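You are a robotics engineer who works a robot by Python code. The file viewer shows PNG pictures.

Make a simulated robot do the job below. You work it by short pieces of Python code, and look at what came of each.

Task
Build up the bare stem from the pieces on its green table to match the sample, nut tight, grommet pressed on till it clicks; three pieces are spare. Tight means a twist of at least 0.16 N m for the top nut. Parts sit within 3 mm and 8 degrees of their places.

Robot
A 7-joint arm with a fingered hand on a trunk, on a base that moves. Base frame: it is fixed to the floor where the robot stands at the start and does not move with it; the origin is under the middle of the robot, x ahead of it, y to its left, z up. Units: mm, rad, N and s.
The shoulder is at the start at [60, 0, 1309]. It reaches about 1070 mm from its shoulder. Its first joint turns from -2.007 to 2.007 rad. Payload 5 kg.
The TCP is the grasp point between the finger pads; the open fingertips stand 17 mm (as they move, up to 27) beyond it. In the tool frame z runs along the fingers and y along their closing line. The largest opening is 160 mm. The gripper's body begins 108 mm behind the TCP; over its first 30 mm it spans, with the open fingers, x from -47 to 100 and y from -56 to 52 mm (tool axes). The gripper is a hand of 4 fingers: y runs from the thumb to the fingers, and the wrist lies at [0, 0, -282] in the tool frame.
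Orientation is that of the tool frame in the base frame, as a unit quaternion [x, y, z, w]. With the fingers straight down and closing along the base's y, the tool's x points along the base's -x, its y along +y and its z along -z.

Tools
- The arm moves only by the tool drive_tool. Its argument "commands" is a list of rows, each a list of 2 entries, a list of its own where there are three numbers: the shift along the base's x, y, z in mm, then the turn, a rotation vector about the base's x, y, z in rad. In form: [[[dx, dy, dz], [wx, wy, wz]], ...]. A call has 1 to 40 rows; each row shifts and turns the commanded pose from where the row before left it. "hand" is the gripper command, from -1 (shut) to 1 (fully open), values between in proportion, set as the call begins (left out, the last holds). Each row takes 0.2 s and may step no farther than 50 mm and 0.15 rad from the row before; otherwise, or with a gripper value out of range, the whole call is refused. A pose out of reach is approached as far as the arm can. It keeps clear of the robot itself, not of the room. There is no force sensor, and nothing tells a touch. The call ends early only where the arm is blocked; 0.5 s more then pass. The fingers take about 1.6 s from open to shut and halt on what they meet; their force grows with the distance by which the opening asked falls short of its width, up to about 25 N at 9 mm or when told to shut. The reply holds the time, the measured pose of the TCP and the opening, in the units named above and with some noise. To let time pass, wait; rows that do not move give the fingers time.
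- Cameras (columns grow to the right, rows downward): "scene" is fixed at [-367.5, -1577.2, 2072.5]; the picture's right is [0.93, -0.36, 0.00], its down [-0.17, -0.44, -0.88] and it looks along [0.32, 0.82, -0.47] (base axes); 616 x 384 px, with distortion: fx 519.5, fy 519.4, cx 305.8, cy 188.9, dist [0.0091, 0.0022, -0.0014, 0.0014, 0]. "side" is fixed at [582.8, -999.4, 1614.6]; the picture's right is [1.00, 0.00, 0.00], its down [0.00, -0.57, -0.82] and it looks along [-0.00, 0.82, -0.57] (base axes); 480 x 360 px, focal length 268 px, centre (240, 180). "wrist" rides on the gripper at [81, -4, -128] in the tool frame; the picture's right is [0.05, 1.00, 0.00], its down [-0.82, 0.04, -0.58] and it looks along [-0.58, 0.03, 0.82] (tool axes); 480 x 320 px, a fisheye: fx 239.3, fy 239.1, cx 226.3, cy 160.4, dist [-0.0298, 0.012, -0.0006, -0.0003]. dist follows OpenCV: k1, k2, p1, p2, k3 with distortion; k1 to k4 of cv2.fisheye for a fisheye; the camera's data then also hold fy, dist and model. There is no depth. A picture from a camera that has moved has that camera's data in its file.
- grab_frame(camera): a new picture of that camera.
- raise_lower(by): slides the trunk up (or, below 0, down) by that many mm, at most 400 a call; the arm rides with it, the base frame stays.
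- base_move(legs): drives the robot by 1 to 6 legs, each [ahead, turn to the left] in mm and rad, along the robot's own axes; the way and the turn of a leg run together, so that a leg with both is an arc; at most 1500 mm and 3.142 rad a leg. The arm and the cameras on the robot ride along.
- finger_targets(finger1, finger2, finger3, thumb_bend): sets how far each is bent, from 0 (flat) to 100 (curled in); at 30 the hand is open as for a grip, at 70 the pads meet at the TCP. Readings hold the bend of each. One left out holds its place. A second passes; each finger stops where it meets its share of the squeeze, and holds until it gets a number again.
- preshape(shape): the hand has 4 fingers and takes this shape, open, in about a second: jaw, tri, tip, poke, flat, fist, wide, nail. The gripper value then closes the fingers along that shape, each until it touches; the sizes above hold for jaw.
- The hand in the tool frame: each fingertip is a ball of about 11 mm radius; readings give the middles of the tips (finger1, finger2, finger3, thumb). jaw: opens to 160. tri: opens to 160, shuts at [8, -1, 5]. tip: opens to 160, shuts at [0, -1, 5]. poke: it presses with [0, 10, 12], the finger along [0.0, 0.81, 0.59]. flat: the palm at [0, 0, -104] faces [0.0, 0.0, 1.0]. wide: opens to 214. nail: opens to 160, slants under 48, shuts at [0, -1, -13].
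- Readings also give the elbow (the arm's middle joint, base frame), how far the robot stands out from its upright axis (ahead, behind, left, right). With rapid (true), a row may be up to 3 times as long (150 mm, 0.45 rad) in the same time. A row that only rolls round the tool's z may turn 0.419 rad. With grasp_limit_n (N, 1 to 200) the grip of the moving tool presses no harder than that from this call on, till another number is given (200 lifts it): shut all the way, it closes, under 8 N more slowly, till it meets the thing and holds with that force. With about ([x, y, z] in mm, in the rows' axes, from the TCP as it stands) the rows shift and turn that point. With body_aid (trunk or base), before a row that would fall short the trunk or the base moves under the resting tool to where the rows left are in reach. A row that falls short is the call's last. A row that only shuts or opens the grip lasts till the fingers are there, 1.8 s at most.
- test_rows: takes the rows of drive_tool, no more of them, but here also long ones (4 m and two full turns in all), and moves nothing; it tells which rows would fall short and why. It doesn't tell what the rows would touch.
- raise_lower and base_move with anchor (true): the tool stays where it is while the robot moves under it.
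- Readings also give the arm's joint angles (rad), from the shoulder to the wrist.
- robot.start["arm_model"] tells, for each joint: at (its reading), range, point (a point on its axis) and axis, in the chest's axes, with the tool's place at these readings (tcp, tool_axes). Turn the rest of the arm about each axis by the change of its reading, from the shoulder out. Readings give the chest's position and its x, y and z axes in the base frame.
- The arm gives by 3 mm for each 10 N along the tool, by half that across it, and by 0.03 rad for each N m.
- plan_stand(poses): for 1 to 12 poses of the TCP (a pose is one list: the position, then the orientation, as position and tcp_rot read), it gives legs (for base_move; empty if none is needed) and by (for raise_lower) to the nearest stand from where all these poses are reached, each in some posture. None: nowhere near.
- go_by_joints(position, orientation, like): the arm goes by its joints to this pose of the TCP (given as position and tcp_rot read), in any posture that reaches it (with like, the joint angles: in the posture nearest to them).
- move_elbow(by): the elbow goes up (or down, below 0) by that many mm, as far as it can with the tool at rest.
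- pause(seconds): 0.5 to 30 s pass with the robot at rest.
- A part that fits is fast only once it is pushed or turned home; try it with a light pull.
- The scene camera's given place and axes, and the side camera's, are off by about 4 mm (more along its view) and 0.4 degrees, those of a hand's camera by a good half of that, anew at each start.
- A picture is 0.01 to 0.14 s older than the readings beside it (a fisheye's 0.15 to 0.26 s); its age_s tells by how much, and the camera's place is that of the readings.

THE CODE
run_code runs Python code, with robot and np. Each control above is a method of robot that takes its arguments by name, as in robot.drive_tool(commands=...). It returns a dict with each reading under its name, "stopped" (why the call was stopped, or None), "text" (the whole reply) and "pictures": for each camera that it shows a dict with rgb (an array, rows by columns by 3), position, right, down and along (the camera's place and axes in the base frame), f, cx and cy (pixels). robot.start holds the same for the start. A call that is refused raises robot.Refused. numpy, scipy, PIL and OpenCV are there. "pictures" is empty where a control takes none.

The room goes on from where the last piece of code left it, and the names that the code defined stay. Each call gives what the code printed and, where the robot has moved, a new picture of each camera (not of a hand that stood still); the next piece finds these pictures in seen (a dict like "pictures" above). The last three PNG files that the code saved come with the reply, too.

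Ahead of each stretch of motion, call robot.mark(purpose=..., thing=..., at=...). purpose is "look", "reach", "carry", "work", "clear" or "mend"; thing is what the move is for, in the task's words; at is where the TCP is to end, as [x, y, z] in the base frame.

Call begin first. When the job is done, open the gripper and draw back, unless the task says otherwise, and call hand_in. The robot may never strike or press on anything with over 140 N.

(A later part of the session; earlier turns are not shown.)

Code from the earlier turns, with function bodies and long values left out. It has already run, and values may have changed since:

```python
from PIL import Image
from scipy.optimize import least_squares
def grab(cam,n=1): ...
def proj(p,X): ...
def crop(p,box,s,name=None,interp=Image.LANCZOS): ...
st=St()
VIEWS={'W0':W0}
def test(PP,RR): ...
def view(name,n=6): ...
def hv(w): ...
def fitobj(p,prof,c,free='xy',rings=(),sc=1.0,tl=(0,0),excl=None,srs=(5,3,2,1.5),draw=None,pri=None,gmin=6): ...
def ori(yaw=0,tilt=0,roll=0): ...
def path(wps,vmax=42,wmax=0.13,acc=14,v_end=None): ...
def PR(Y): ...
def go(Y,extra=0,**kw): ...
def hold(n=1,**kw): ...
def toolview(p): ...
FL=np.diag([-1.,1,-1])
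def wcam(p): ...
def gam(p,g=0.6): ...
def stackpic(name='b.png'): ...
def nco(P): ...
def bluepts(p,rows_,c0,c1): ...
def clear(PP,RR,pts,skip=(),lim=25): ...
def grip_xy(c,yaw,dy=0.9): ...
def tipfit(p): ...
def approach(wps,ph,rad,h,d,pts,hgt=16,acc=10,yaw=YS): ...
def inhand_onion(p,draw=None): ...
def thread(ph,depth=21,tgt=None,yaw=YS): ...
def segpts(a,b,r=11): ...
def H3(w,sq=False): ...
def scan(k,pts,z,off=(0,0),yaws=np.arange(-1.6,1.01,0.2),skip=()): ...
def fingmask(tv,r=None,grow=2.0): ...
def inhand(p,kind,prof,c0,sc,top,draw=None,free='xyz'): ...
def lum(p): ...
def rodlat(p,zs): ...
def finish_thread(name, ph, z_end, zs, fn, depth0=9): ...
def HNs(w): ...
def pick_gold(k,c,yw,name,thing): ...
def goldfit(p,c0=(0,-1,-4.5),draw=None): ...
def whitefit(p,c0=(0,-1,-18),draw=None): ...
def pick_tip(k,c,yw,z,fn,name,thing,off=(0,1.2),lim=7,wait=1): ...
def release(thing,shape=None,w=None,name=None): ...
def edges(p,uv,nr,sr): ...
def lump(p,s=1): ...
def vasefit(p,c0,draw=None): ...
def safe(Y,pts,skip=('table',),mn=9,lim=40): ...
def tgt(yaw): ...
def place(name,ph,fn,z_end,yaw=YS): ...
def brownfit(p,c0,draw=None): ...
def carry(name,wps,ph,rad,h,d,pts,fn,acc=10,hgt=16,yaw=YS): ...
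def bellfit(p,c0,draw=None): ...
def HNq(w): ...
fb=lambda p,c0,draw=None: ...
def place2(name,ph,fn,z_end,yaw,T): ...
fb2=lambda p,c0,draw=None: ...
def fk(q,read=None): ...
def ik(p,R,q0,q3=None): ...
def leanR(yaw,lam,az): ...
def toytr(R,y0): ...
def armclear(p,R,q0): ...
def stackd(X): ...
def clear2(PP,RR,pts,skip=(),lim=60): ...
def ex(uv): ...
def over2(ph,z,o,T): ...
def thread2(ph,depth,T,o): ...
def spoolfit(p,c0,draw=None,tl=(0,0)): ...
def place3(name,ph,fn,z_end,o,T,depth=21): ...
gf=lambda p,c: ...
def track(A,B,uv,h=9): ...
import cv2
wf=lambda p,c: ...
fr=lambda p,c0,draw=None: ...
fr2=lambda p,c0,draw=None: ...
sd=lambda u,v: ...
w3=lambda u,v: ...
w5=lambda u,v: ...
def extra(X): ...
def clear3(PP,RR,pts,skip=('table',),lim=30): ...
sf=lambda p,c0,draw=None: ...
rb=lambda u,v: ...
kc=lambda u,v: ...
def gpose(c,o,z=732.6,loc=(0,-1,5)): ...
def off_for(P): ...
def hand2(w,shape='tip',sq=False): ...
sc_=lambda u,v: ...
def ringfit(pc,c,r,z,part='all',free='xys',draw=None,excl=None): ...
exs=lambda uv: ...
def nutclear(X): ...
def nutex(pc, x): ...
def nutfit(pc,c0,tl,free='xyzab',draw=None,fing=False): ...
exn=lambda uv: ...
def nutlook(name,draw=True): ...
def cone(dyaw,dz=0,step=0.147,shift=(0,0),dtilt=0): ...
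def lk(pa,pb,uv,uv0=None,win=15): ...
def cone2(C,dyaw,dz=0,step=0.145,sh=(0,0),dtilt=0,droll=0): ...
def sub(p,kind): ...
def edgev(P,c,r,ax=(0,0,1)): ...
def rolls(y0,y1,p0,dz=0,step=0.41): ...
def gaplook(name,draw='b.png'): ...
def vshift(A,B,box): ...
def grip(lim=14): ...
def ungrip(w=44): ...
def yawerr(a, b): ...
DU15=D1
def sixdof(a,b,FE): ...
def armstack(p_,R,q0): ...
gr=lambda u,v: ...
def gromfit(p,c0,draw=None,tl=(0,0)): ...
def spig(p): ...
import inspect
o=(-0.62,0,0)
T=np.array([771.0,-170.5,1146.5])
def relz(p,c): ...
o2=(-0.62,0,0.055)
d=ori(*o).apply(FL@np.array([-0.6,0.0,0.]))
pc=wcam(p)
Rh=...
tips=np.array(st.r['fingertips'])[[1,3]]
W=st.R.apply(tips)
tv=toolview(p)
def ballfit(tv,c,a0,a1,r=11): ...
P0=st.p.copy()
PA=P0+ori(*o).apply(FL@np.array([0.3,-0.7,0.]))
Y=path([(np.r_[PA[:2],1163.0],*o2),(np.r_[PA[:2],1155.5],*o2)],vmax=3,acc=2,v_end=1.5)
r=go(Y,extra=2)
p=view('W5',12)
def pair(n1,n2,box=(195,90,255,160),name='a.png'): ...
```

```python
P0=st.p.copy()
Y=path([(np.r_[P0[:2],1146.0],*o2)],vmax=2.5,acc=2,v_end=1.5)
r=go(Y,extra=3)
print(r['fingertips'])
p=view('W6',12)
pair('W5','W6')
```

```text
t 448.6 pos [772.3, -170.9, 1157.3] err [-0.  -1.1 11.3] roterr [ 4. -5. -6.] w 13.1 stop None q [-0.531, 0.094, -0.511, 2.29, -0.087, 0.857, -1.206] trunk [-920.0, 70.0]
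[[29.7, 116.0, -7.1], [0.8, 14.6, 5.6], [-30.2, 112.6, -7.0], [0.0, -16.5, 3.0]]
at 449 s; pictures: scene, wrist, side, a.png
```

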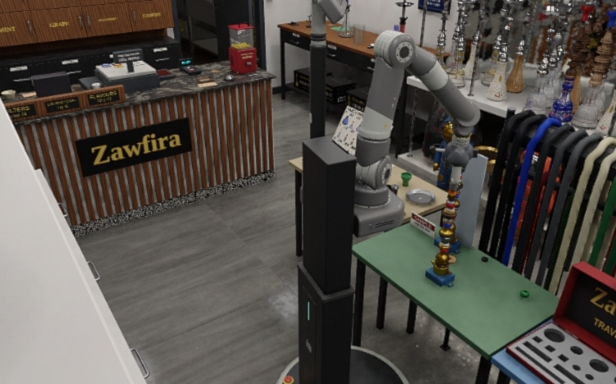

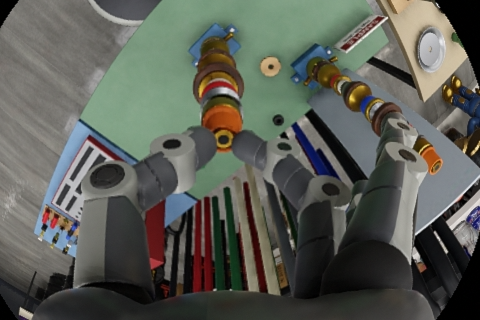

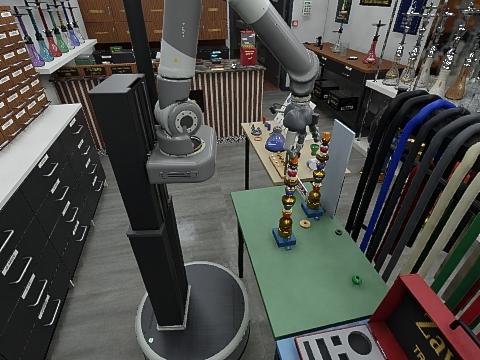

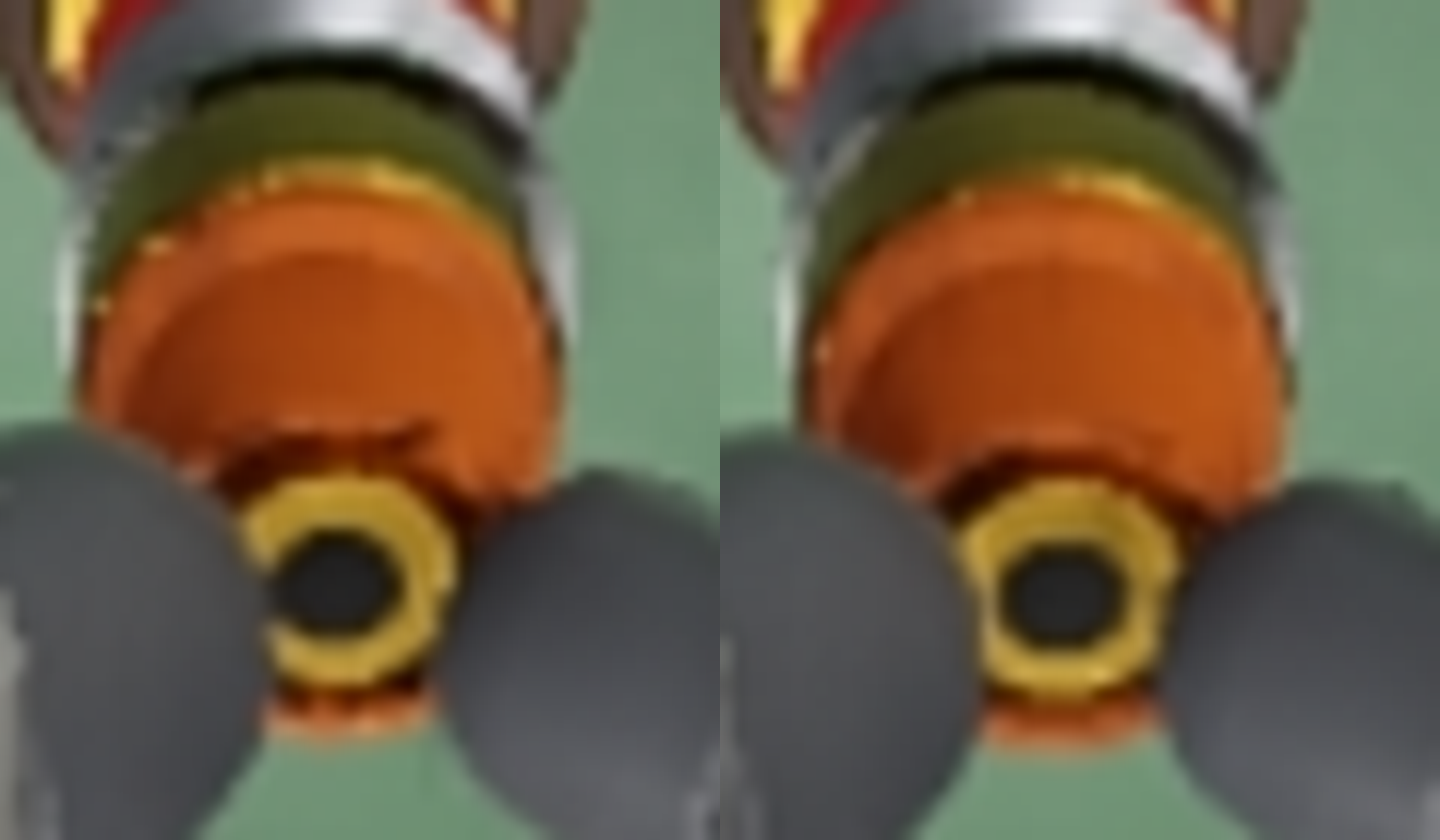

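```python
robot.mark(purpose="reach",thing="grommet",at=[773,-170,1143])
P0=st.p.copy()
Y=path([(np.r_[P0[:2],1161.5],*o2)],vmax=6,acc=4,v_end=3)
r=go(Y)
r=hold(3,hand=hv(36))
print(r['fingertips'])
p=view('W7',16)
pair('W3','W7')
g=relz(p,np.array([-0.5,-2.7,-40.0]))
```

```text
t 450.1 pos [772.9, -169.5, 1162.2] err [0.6 0.3 0.7] roterr [ 2.  0. -4.] w 8.7 stop None q [-0.534, 0.079, -0.51, 2.286, -0.108, 0.878, -1.196] trunk [-920.0, 70.0]
t 451.4 pos [772.8, -169.8, 1162.1] err [0.5 0.  0.6] roterr [ 2.  0. -4.] w 36.7 stop None q [-0.532, 0.08, -0.51, 2.286, -0.108, 0.878, -1.196] trunk [-920.0, 70.0]
[[29.2, 123.8, -14.9], [0.0, 27.9, 6.2], [-30.1, 124.6, -15.0], [0.8, -31.0, 4.8]]
grommet [  0.69  -2.48 -42.63] spigot-rim 1.19 rod-rim 2.21 0.55 0.8 0.4 0.41
at 451 s; pictures: scene, wrist, side, a.png
```

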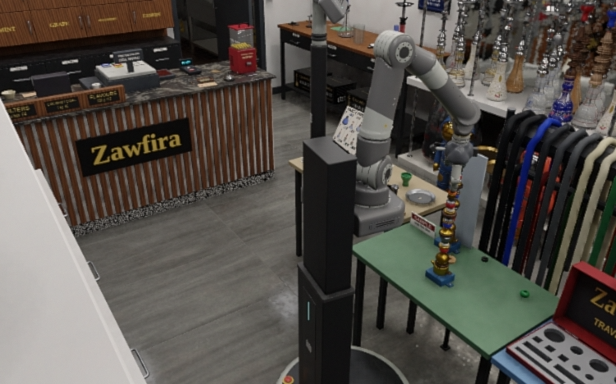

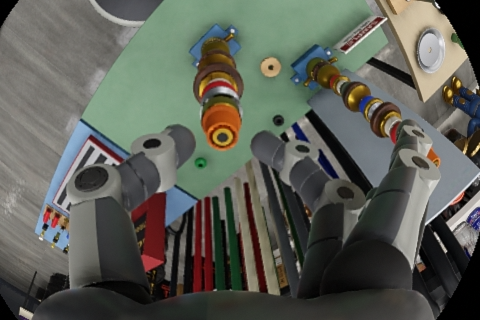

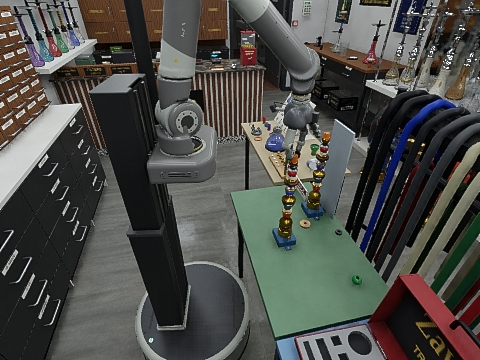

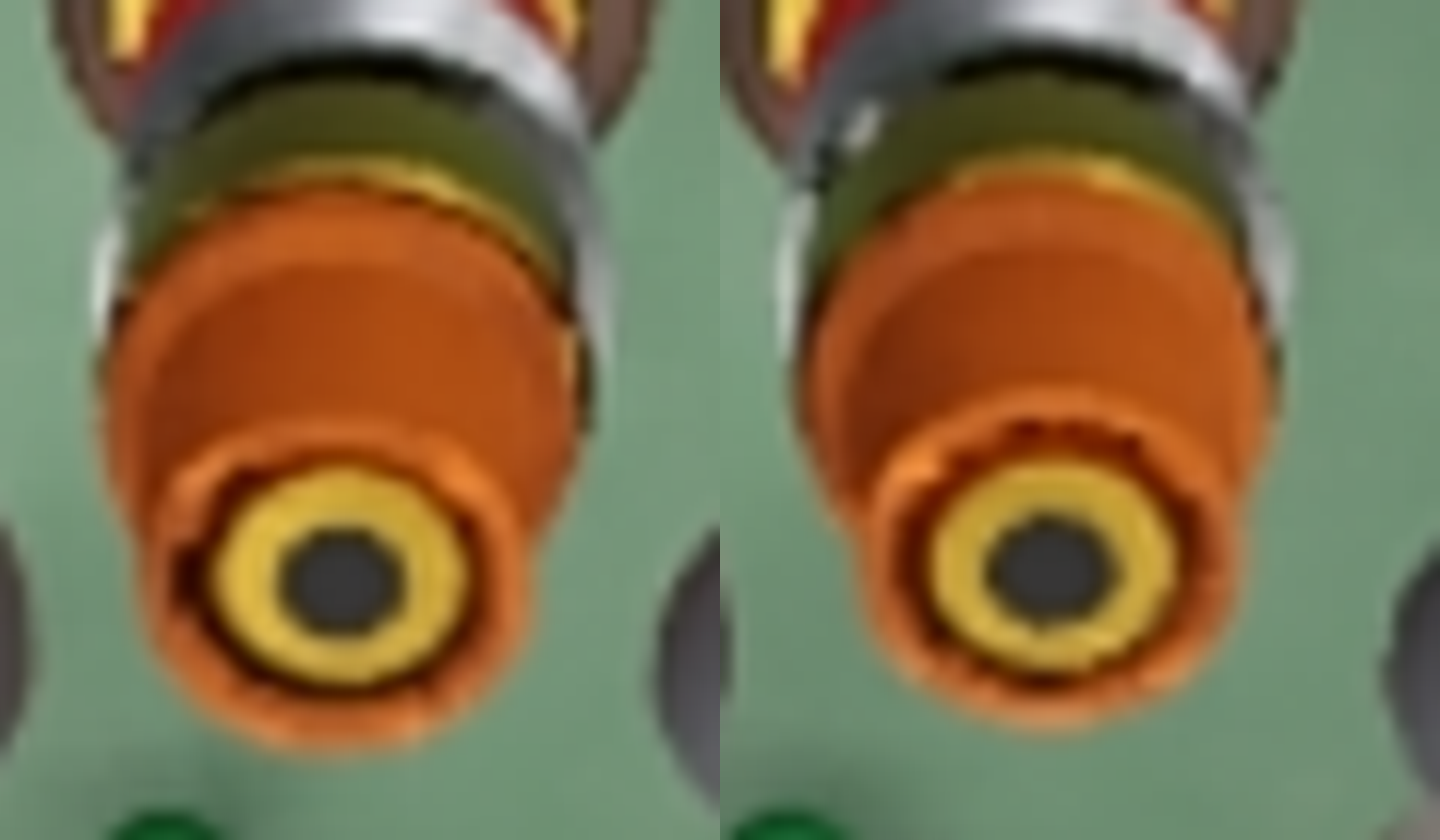

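```python
P0=st.p.copy()
Y=path([(np.r_[P0[:2],1141.0],*o2)],vmax=8,acc=4,v_end=3)
r=go(Y,hand=hv(32))
r=hold(3,hand=-1,grasp_limit_n=3)
print(r['fingertips'])
p=view('W8',12)
g=relz(p,np.array([-1,-1.8,-19.0]))
pair('W7','W8',box=(195,100,255,175))
```

```text
t 452.7 pos [771.4, -171.9, 1142.0] err [-0.9 -2.1  1. ] roterr [ 2.  2. -6.] w 33.2 stop None q [-0.518, 0.126, -0.503, 2.306, -0.047, 0.812, -1.218] trunk [-920.0, 70.0]
t 454.4 pos [771.5, -171.8, 1142.2] err [-0.8 -2.   1.2] roterr [ 2.  2. -4.] w 22.2 stop None q [-0.518, 0.126, -0.501, 2.306, -0.047, 0.812, -1.218] trunk [-920.0, 70.0]
[[30.2, 113.9, -6.2], [0.0, 20.0, 6.7], [-30.3, 112.6, -5.3], [0.2, -23.2, 3.5]]
grommet [  3.93  -1.14 -26.62] spigot-rim -0.85 rod-rim 2.78 0.56 0.51 0.6 0.67
at 454 s; pictures: scene, wrist, side, a.png
```

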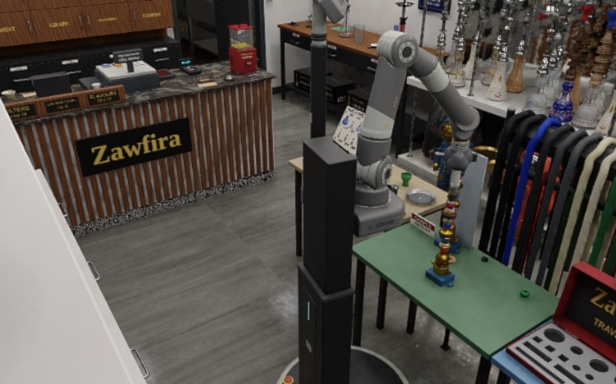

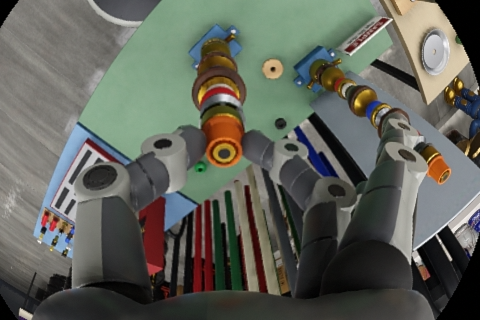

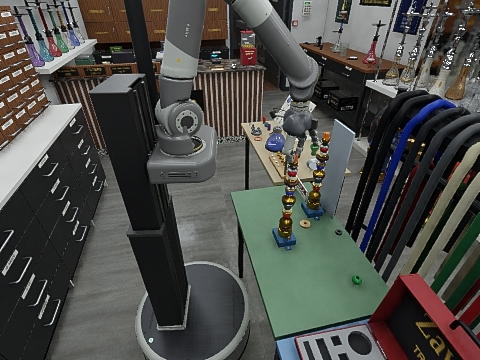

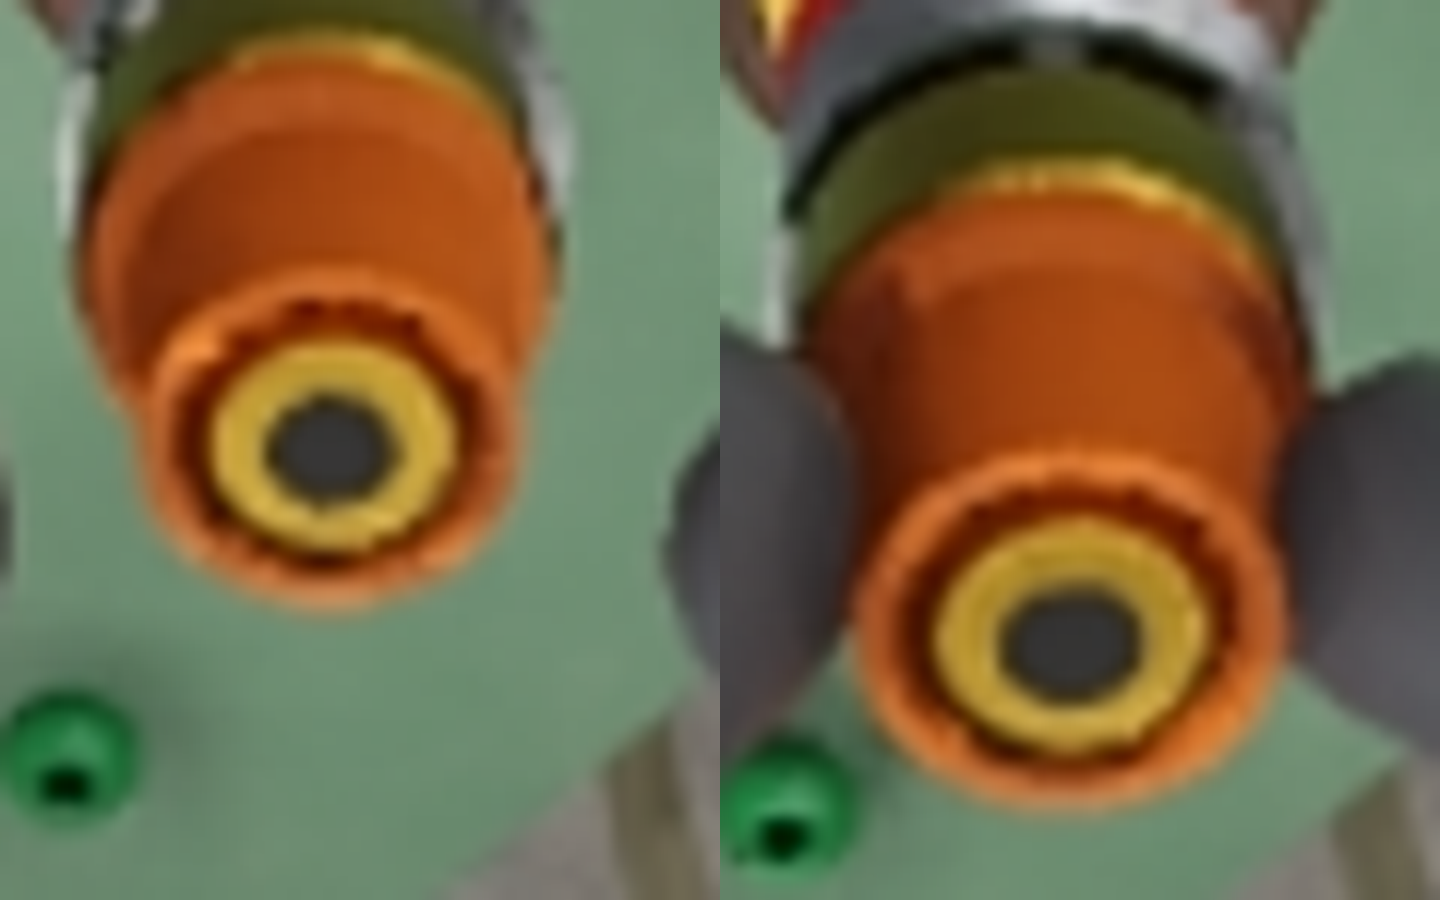

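```python
robot.mark(purpose="work",thing="grommet",at=[772,-170,1147])
P0=st.p.copy()
Y=path([(np.r_[P0[:2],1147.0],*o2)],vmax=1.8,acc=1.2,v_end=1.0)
r=go(Y,extra=3)
print(r['fingertips'])
p=view('W9',12)
g=relz(VIEWS['W8'],np.array([-0.8,-0.8,-19.5]))
g=relz(p,np.array([-0.8,-0.8,-24.0]))
pair('W8','W9',box=(195,100,255,175))
```

```text
t 456.2 pos [771.9, -170.6, 1147.3] err [-0.4 -0.8  0.3] roterr [ 2.  2. -4.] w 21.9 stop None q [-0.52, 0.113, -0.503, 2.3, -0.065, 0.831, -1.211] trunk [-920.0, 70.0]
[[30.4, 111.3, -4.6], [-0.4, 19.4, 6.0], [-30.0, 110.8, -4.0], [0.2, -23.2, 3.5]]
grommet [ -0.01  -0.87 -21.7 ] spigot-rim -0.39 rod-rim 2.06 0.56 0.27 0.46 0.46
grommet [ -2.42  -0.78 -22.28] spigot-rim -0.25 rod-rim 1.14 0.33 0.22 0.23 0.29
at 456 s; pictures: scene, wrist, side, a.png
```

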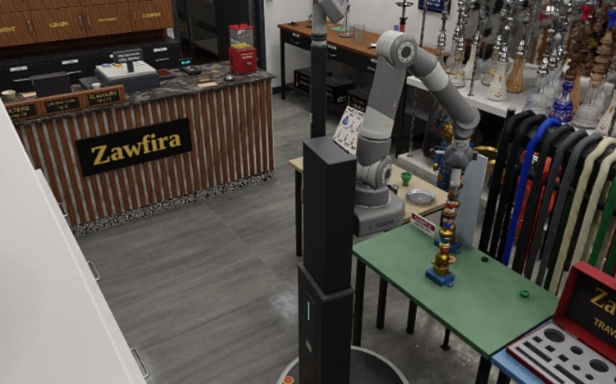

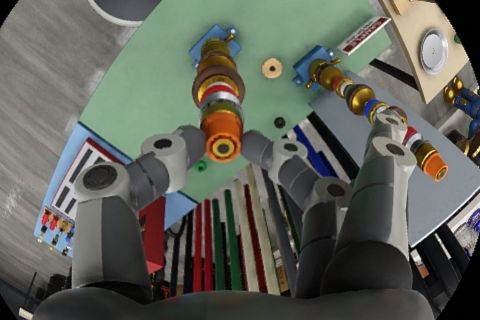

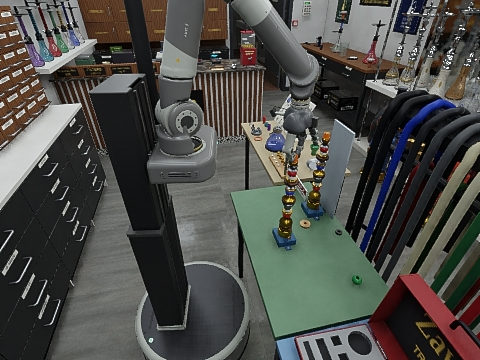

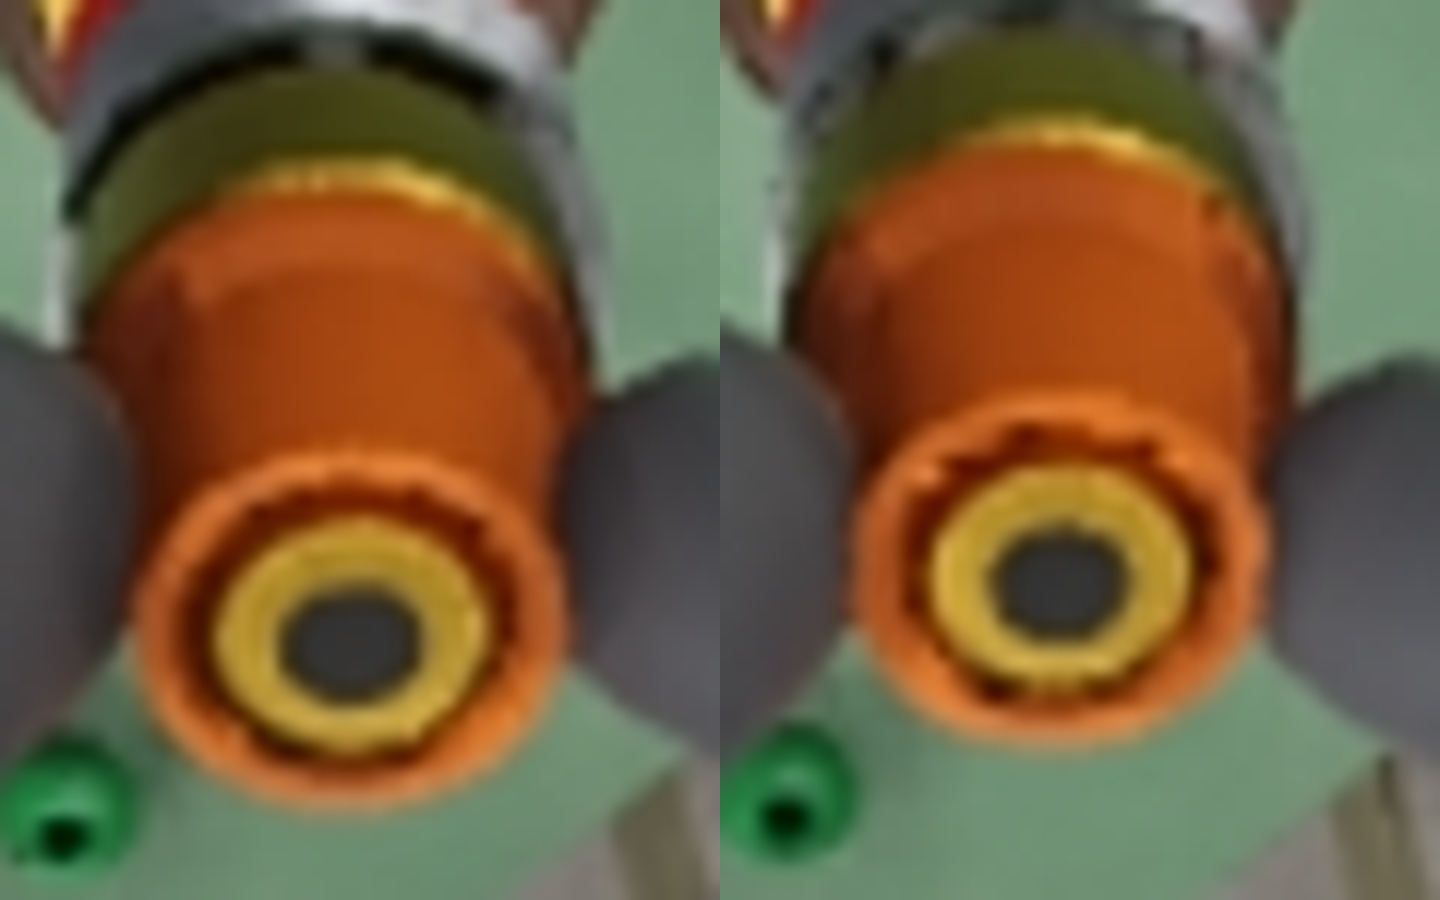

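```python
P0=st.p.copy()
Pend=np.array([745.,-215.,1290.])
Y=path([(np.r_[P0[:2],1175.0],*o2),(np.r_[P0[:2]+[-5,-8],1225.0],-0.62,0,0.03),(Pend,-0.62,0,0)],vmax=30,acc=8,v_end=10)
print(Y.round(1))
print(test(*PR(Y)))
```

```text
[[ 772.3 -169.8 1147.    -0.6    0.     0.1]
 [ 772.3 -169.8 1151.1   -0.6    0.     0.1]
 [ 772.3 -169.8 1162.4   -0.6    0.     0.1]
 [ 772.2 -170.  1180.8   -0.6    0.     0.1]
 [ 770.1 -173.4 1205.9   -0.6    0.     0. ]
 [ 765.9 -180.2 1233.1   -0.6    0.     0. ]
 [ 759.  -191.6 1258.1   -0.6    0.     0. ]
 [ 751.8 -203.6 1276.3   -0.6    0.     0. ]
 [ 746.9 -211.9 1286.5   -0.6    0.     0. ]
 [ 745.  -215.  1290.    -0.6    0.     0. ]]
9 rows: every row is in reach
True
at 456 s; pictures: scene, wrist, side
```

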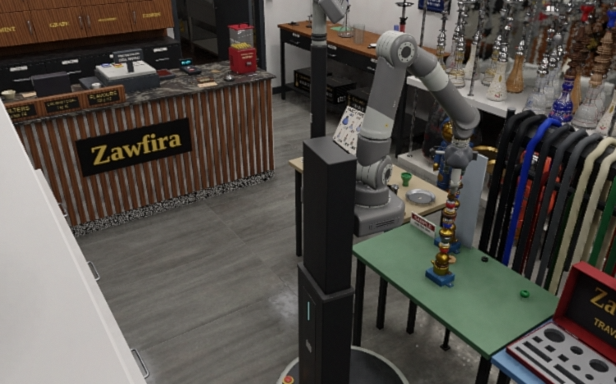

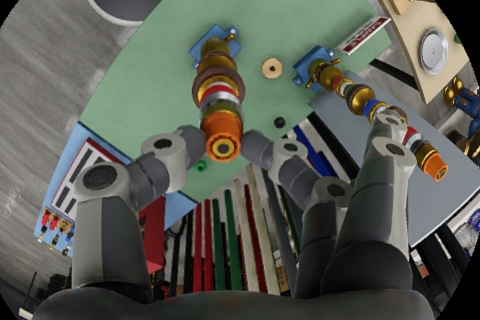

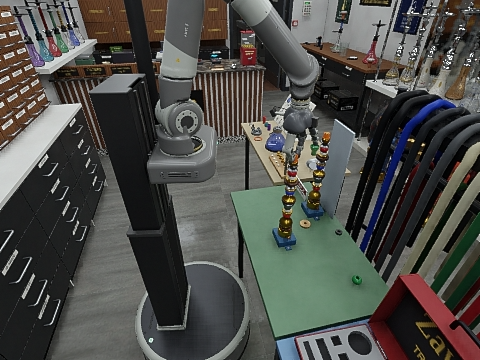

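```python
robot.mark(purpose="clear",thing="grommet",at=Pend.tolist())
r=hold(1,hand=hv(45),grasp_limit_n=25)
p=view('W10',12)
pair('W9','W10',box=(195,100,255,175),name='c.png')
if r['grip_width']>35:
    r=go(Y,extra=2,hand=hv(110))
    p=view('W11',16)
    crop(p['rgb'],(140,10,420,200),5).save('a.png')
    D=grab('side',16); S=grab('scene',16)
    a=crop(gam(D,0.8),(265,120,345,255),7); b=crop(gam(S,0.8),(405,160,485,295),7); im=Image.new('RGB',(1120,945)); im.paste(a,(0,0)); im.paste(b,(560,0)); im.save('b.png')
```

```text
t 457.7 pos [771.8, -170.6, 1147.7] err [-0.5 -0.8  0.7] roterr [ 2.  2. -4.] w 44.0 stop None q [-0.52, 0.112, -0.503, 2.3, -0.065, 0.831, -1.211] trunk [-920.0, 70.0]
t 460.1 pos [745.6, -217.2, 1290.6] err [ 0.6 -2.2  0.6] roterr [ 3. -9. -4.] w 110.1 stop None q [-0.492, -0.185, -0.487, 2.157, -0.469, 1.347, -1.234] trunk [-920.0, 70.0]
at 460 s; pictures: scene, wrist, side, c.png, a.png, b.png
```

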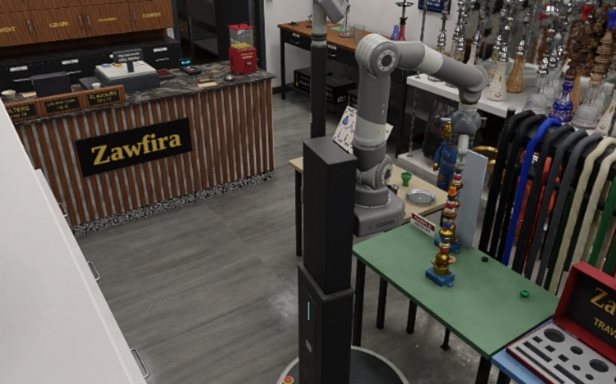

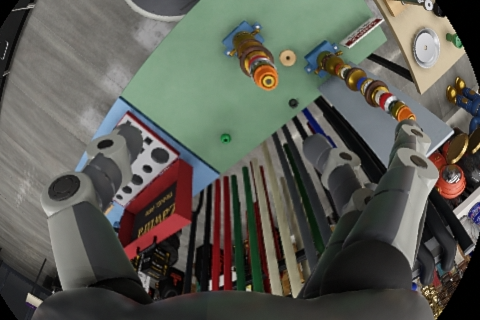

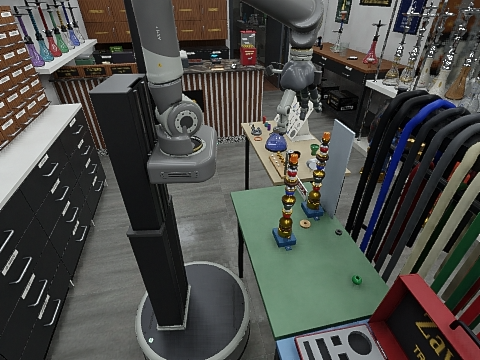

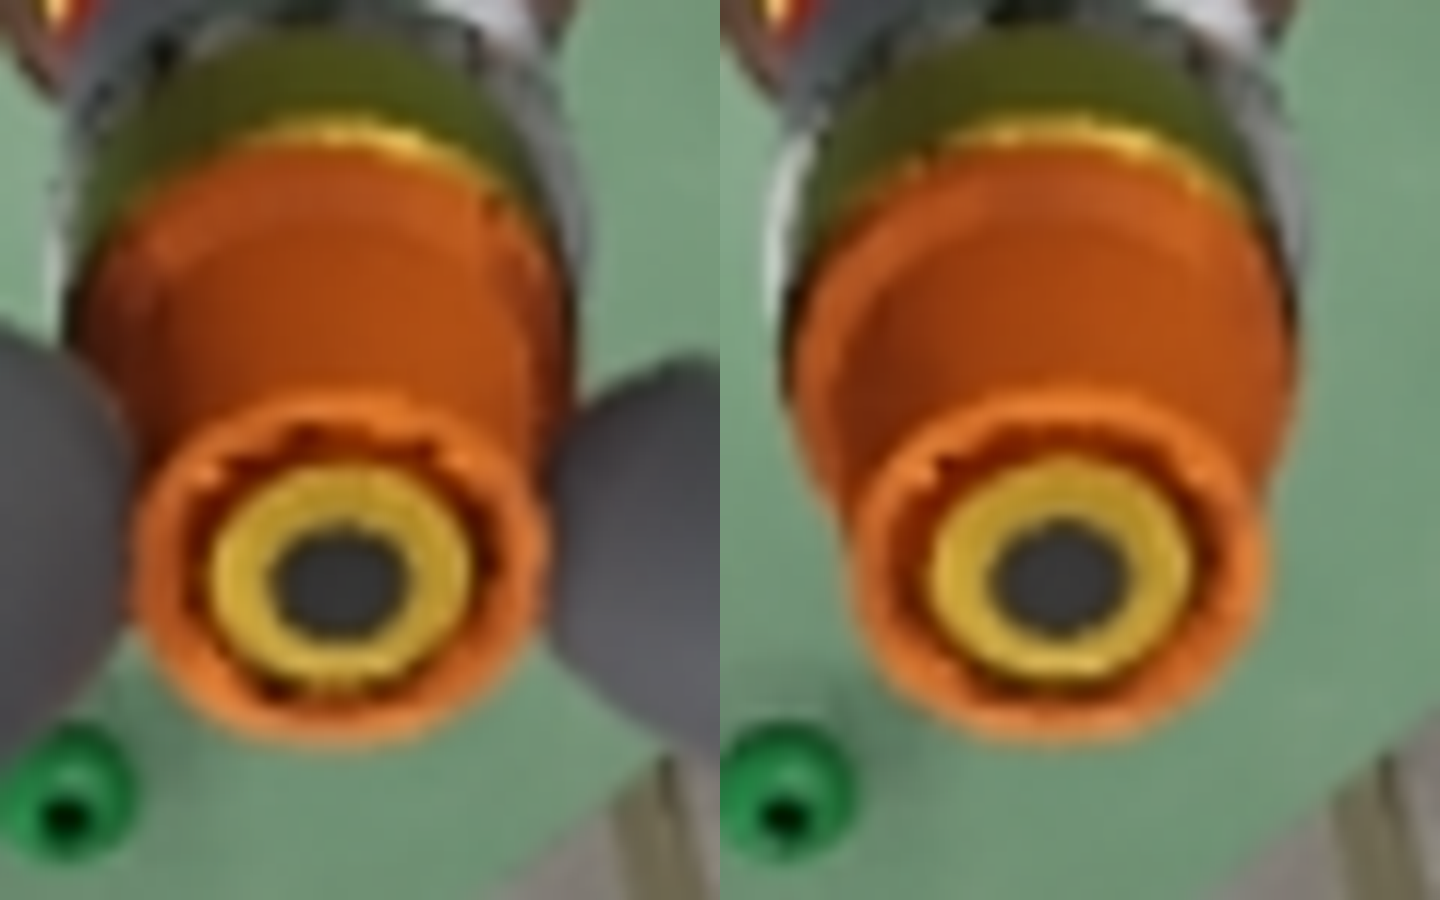

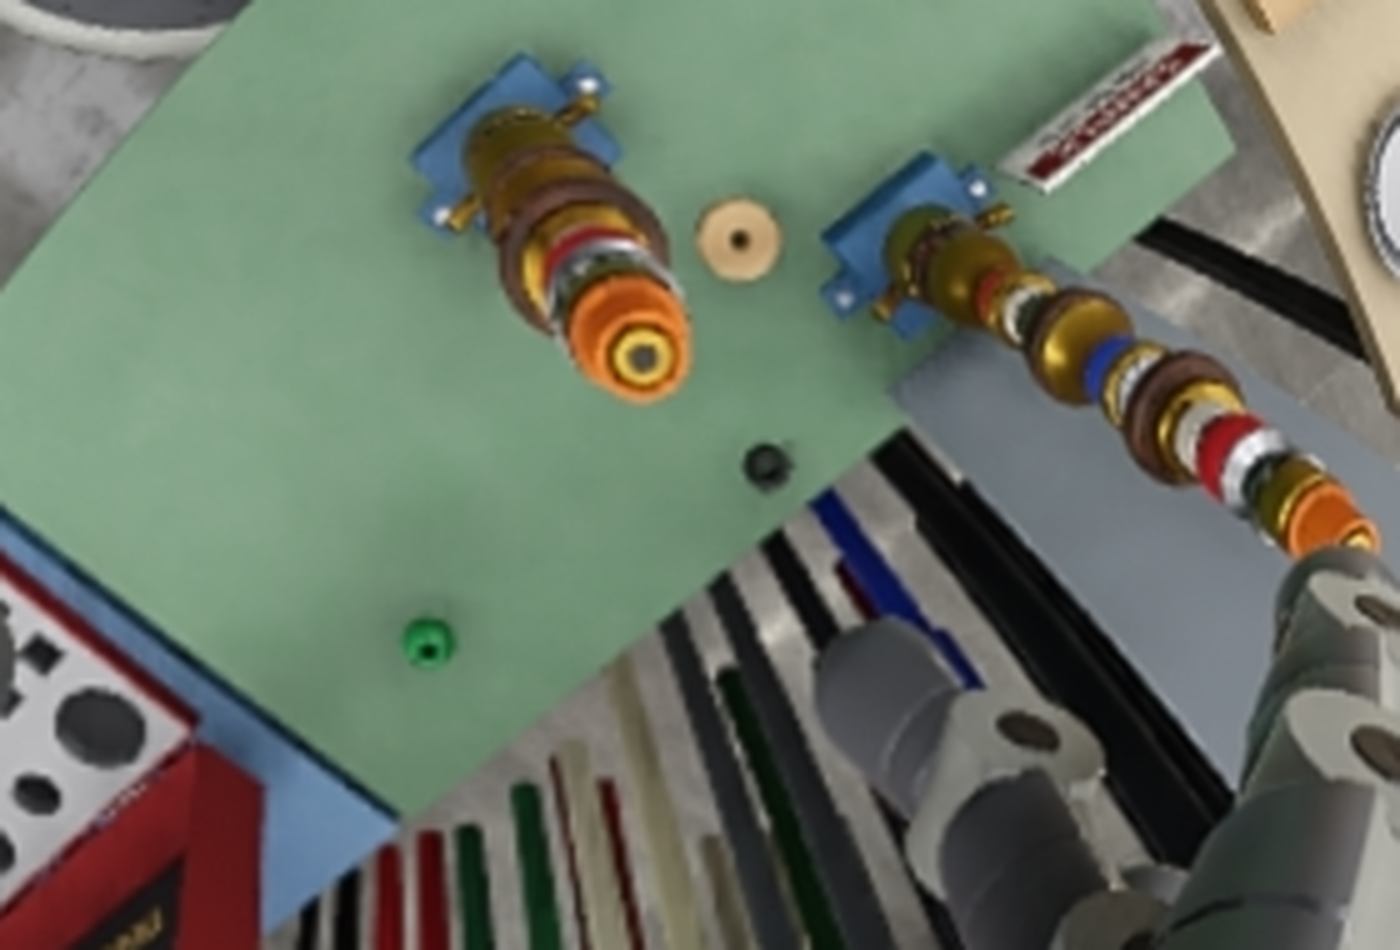

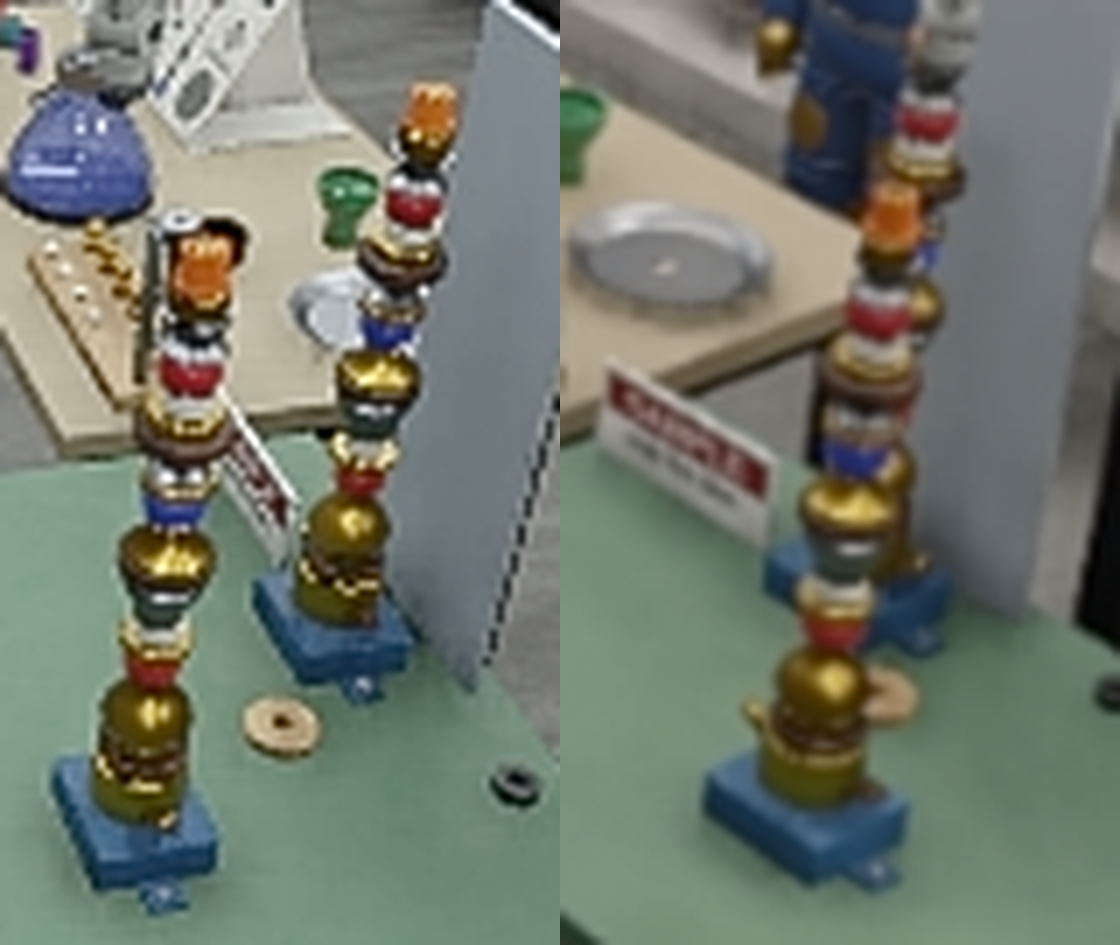

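```python
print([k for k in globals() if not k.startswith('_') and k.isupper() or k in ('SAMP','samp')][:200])
D=grab('side',24)
def strip(p,xy,z0=700,z1=1165,w=45,s=2.0):
    xy=np.array(xy,float); v=xy-np.array(p['position'][:2]); v/=np.linalg.norm(v); rt=np.array([v[1],-v[0]])
    zz=np.arange(z1,z0,-1/s); uu=np.arange(-w,w,1/s)
    U,Z=np.meshgrid(uu,zz); P=np.c_[xy[0]+U.ravel()*rt[0],xy[1]+U.ravel()*rt[1],Z.ravel()]
    uv=proj(p,P).astype(np.float32).reshape(*U.shape,2)
    return cv2.remap(np.uint8(np.clip(p['rgb'],0,255)),uv[...,0],uv[...,1],cv2.INTER_CUBIC)
a=strip(D,(771,-170.5)); b=strip(D,(935,13))
pc=wcam(VIEWS['W4']); c=strip(pc,(935,13)); d=strip(wcam(VIEWS['V3b']),(935,13))
im=np.hstack([a,b,d]).copy()
for z in range(700,1165,20):
    y=int((1165-z)*2); cv2.line(im,(0,y),(12,y),(255,255,0),1); cv2.putText(im,str(z),(0,y-2),0,0.35,(255,255,0),1)
Image.fromarray(im).resize((int(im.shape[1]*1.3),int(im.shape[0]*1.3)),Image.BICUBIC).save('a.png')
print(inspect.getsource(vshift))
try: print(vshift(DU15,D,(283,164,299,178)))
except Exception as e: print(e)
```

```text
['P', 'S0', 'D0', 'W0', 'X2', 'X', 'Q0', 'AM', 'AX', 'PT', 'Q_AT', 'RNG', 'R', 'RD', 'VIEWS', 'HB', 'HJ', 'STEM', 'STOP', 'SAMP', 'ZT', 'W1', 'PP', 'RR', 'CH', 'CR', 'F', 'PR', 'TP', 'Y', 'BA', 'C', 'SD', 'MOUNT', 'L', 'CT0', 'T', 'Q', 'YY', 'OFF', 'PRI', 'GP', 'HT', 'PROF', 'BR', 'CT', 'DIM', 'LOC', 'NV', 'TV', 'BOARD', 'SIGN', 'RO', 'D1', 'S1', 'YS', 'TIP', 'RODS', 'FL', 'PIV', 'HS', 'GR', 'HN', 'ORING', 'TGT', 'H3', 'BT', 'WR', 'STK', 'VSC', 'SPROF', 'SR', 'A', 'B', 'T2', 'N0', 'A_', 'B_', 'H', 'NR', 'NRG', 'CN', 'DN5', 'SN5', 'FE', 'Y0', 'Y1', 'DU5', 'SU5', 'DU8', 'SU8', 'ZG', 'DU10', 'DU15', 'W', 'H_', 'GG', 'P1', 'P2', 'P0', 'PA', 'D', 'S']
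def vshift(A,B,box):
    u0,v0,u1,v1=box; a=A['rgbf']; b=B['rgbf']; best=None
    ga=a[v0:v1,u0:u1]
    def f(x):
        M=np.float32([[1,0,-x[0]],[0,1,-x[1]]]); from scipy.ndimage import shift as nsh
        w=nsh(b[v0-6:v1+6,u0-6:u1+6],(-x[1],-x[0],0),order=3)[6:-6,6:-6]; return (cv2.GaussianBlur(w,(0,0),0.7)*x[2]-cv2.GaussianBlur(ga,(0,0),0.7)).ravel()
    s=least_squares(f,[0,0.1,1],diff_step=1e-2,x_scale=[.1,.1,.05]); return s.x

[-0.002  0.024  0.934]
at 460 s; pictures: a.png
```

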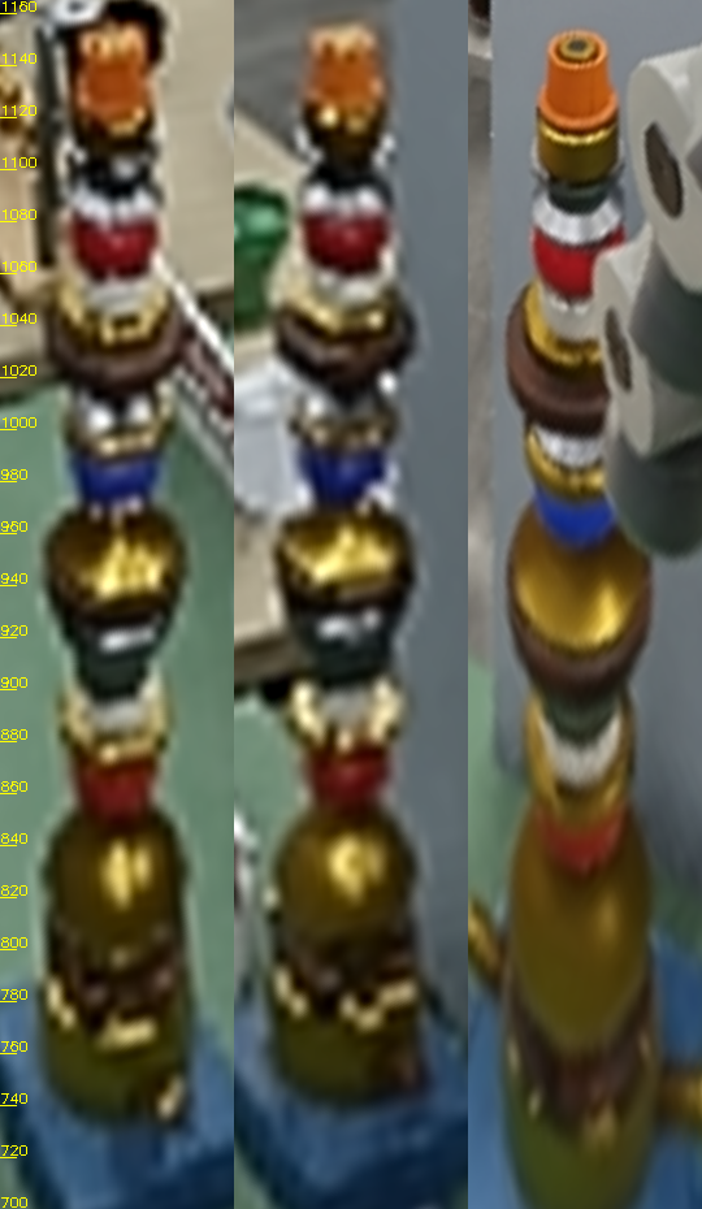

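Request:
hand_in()

```text
Handed in.
```

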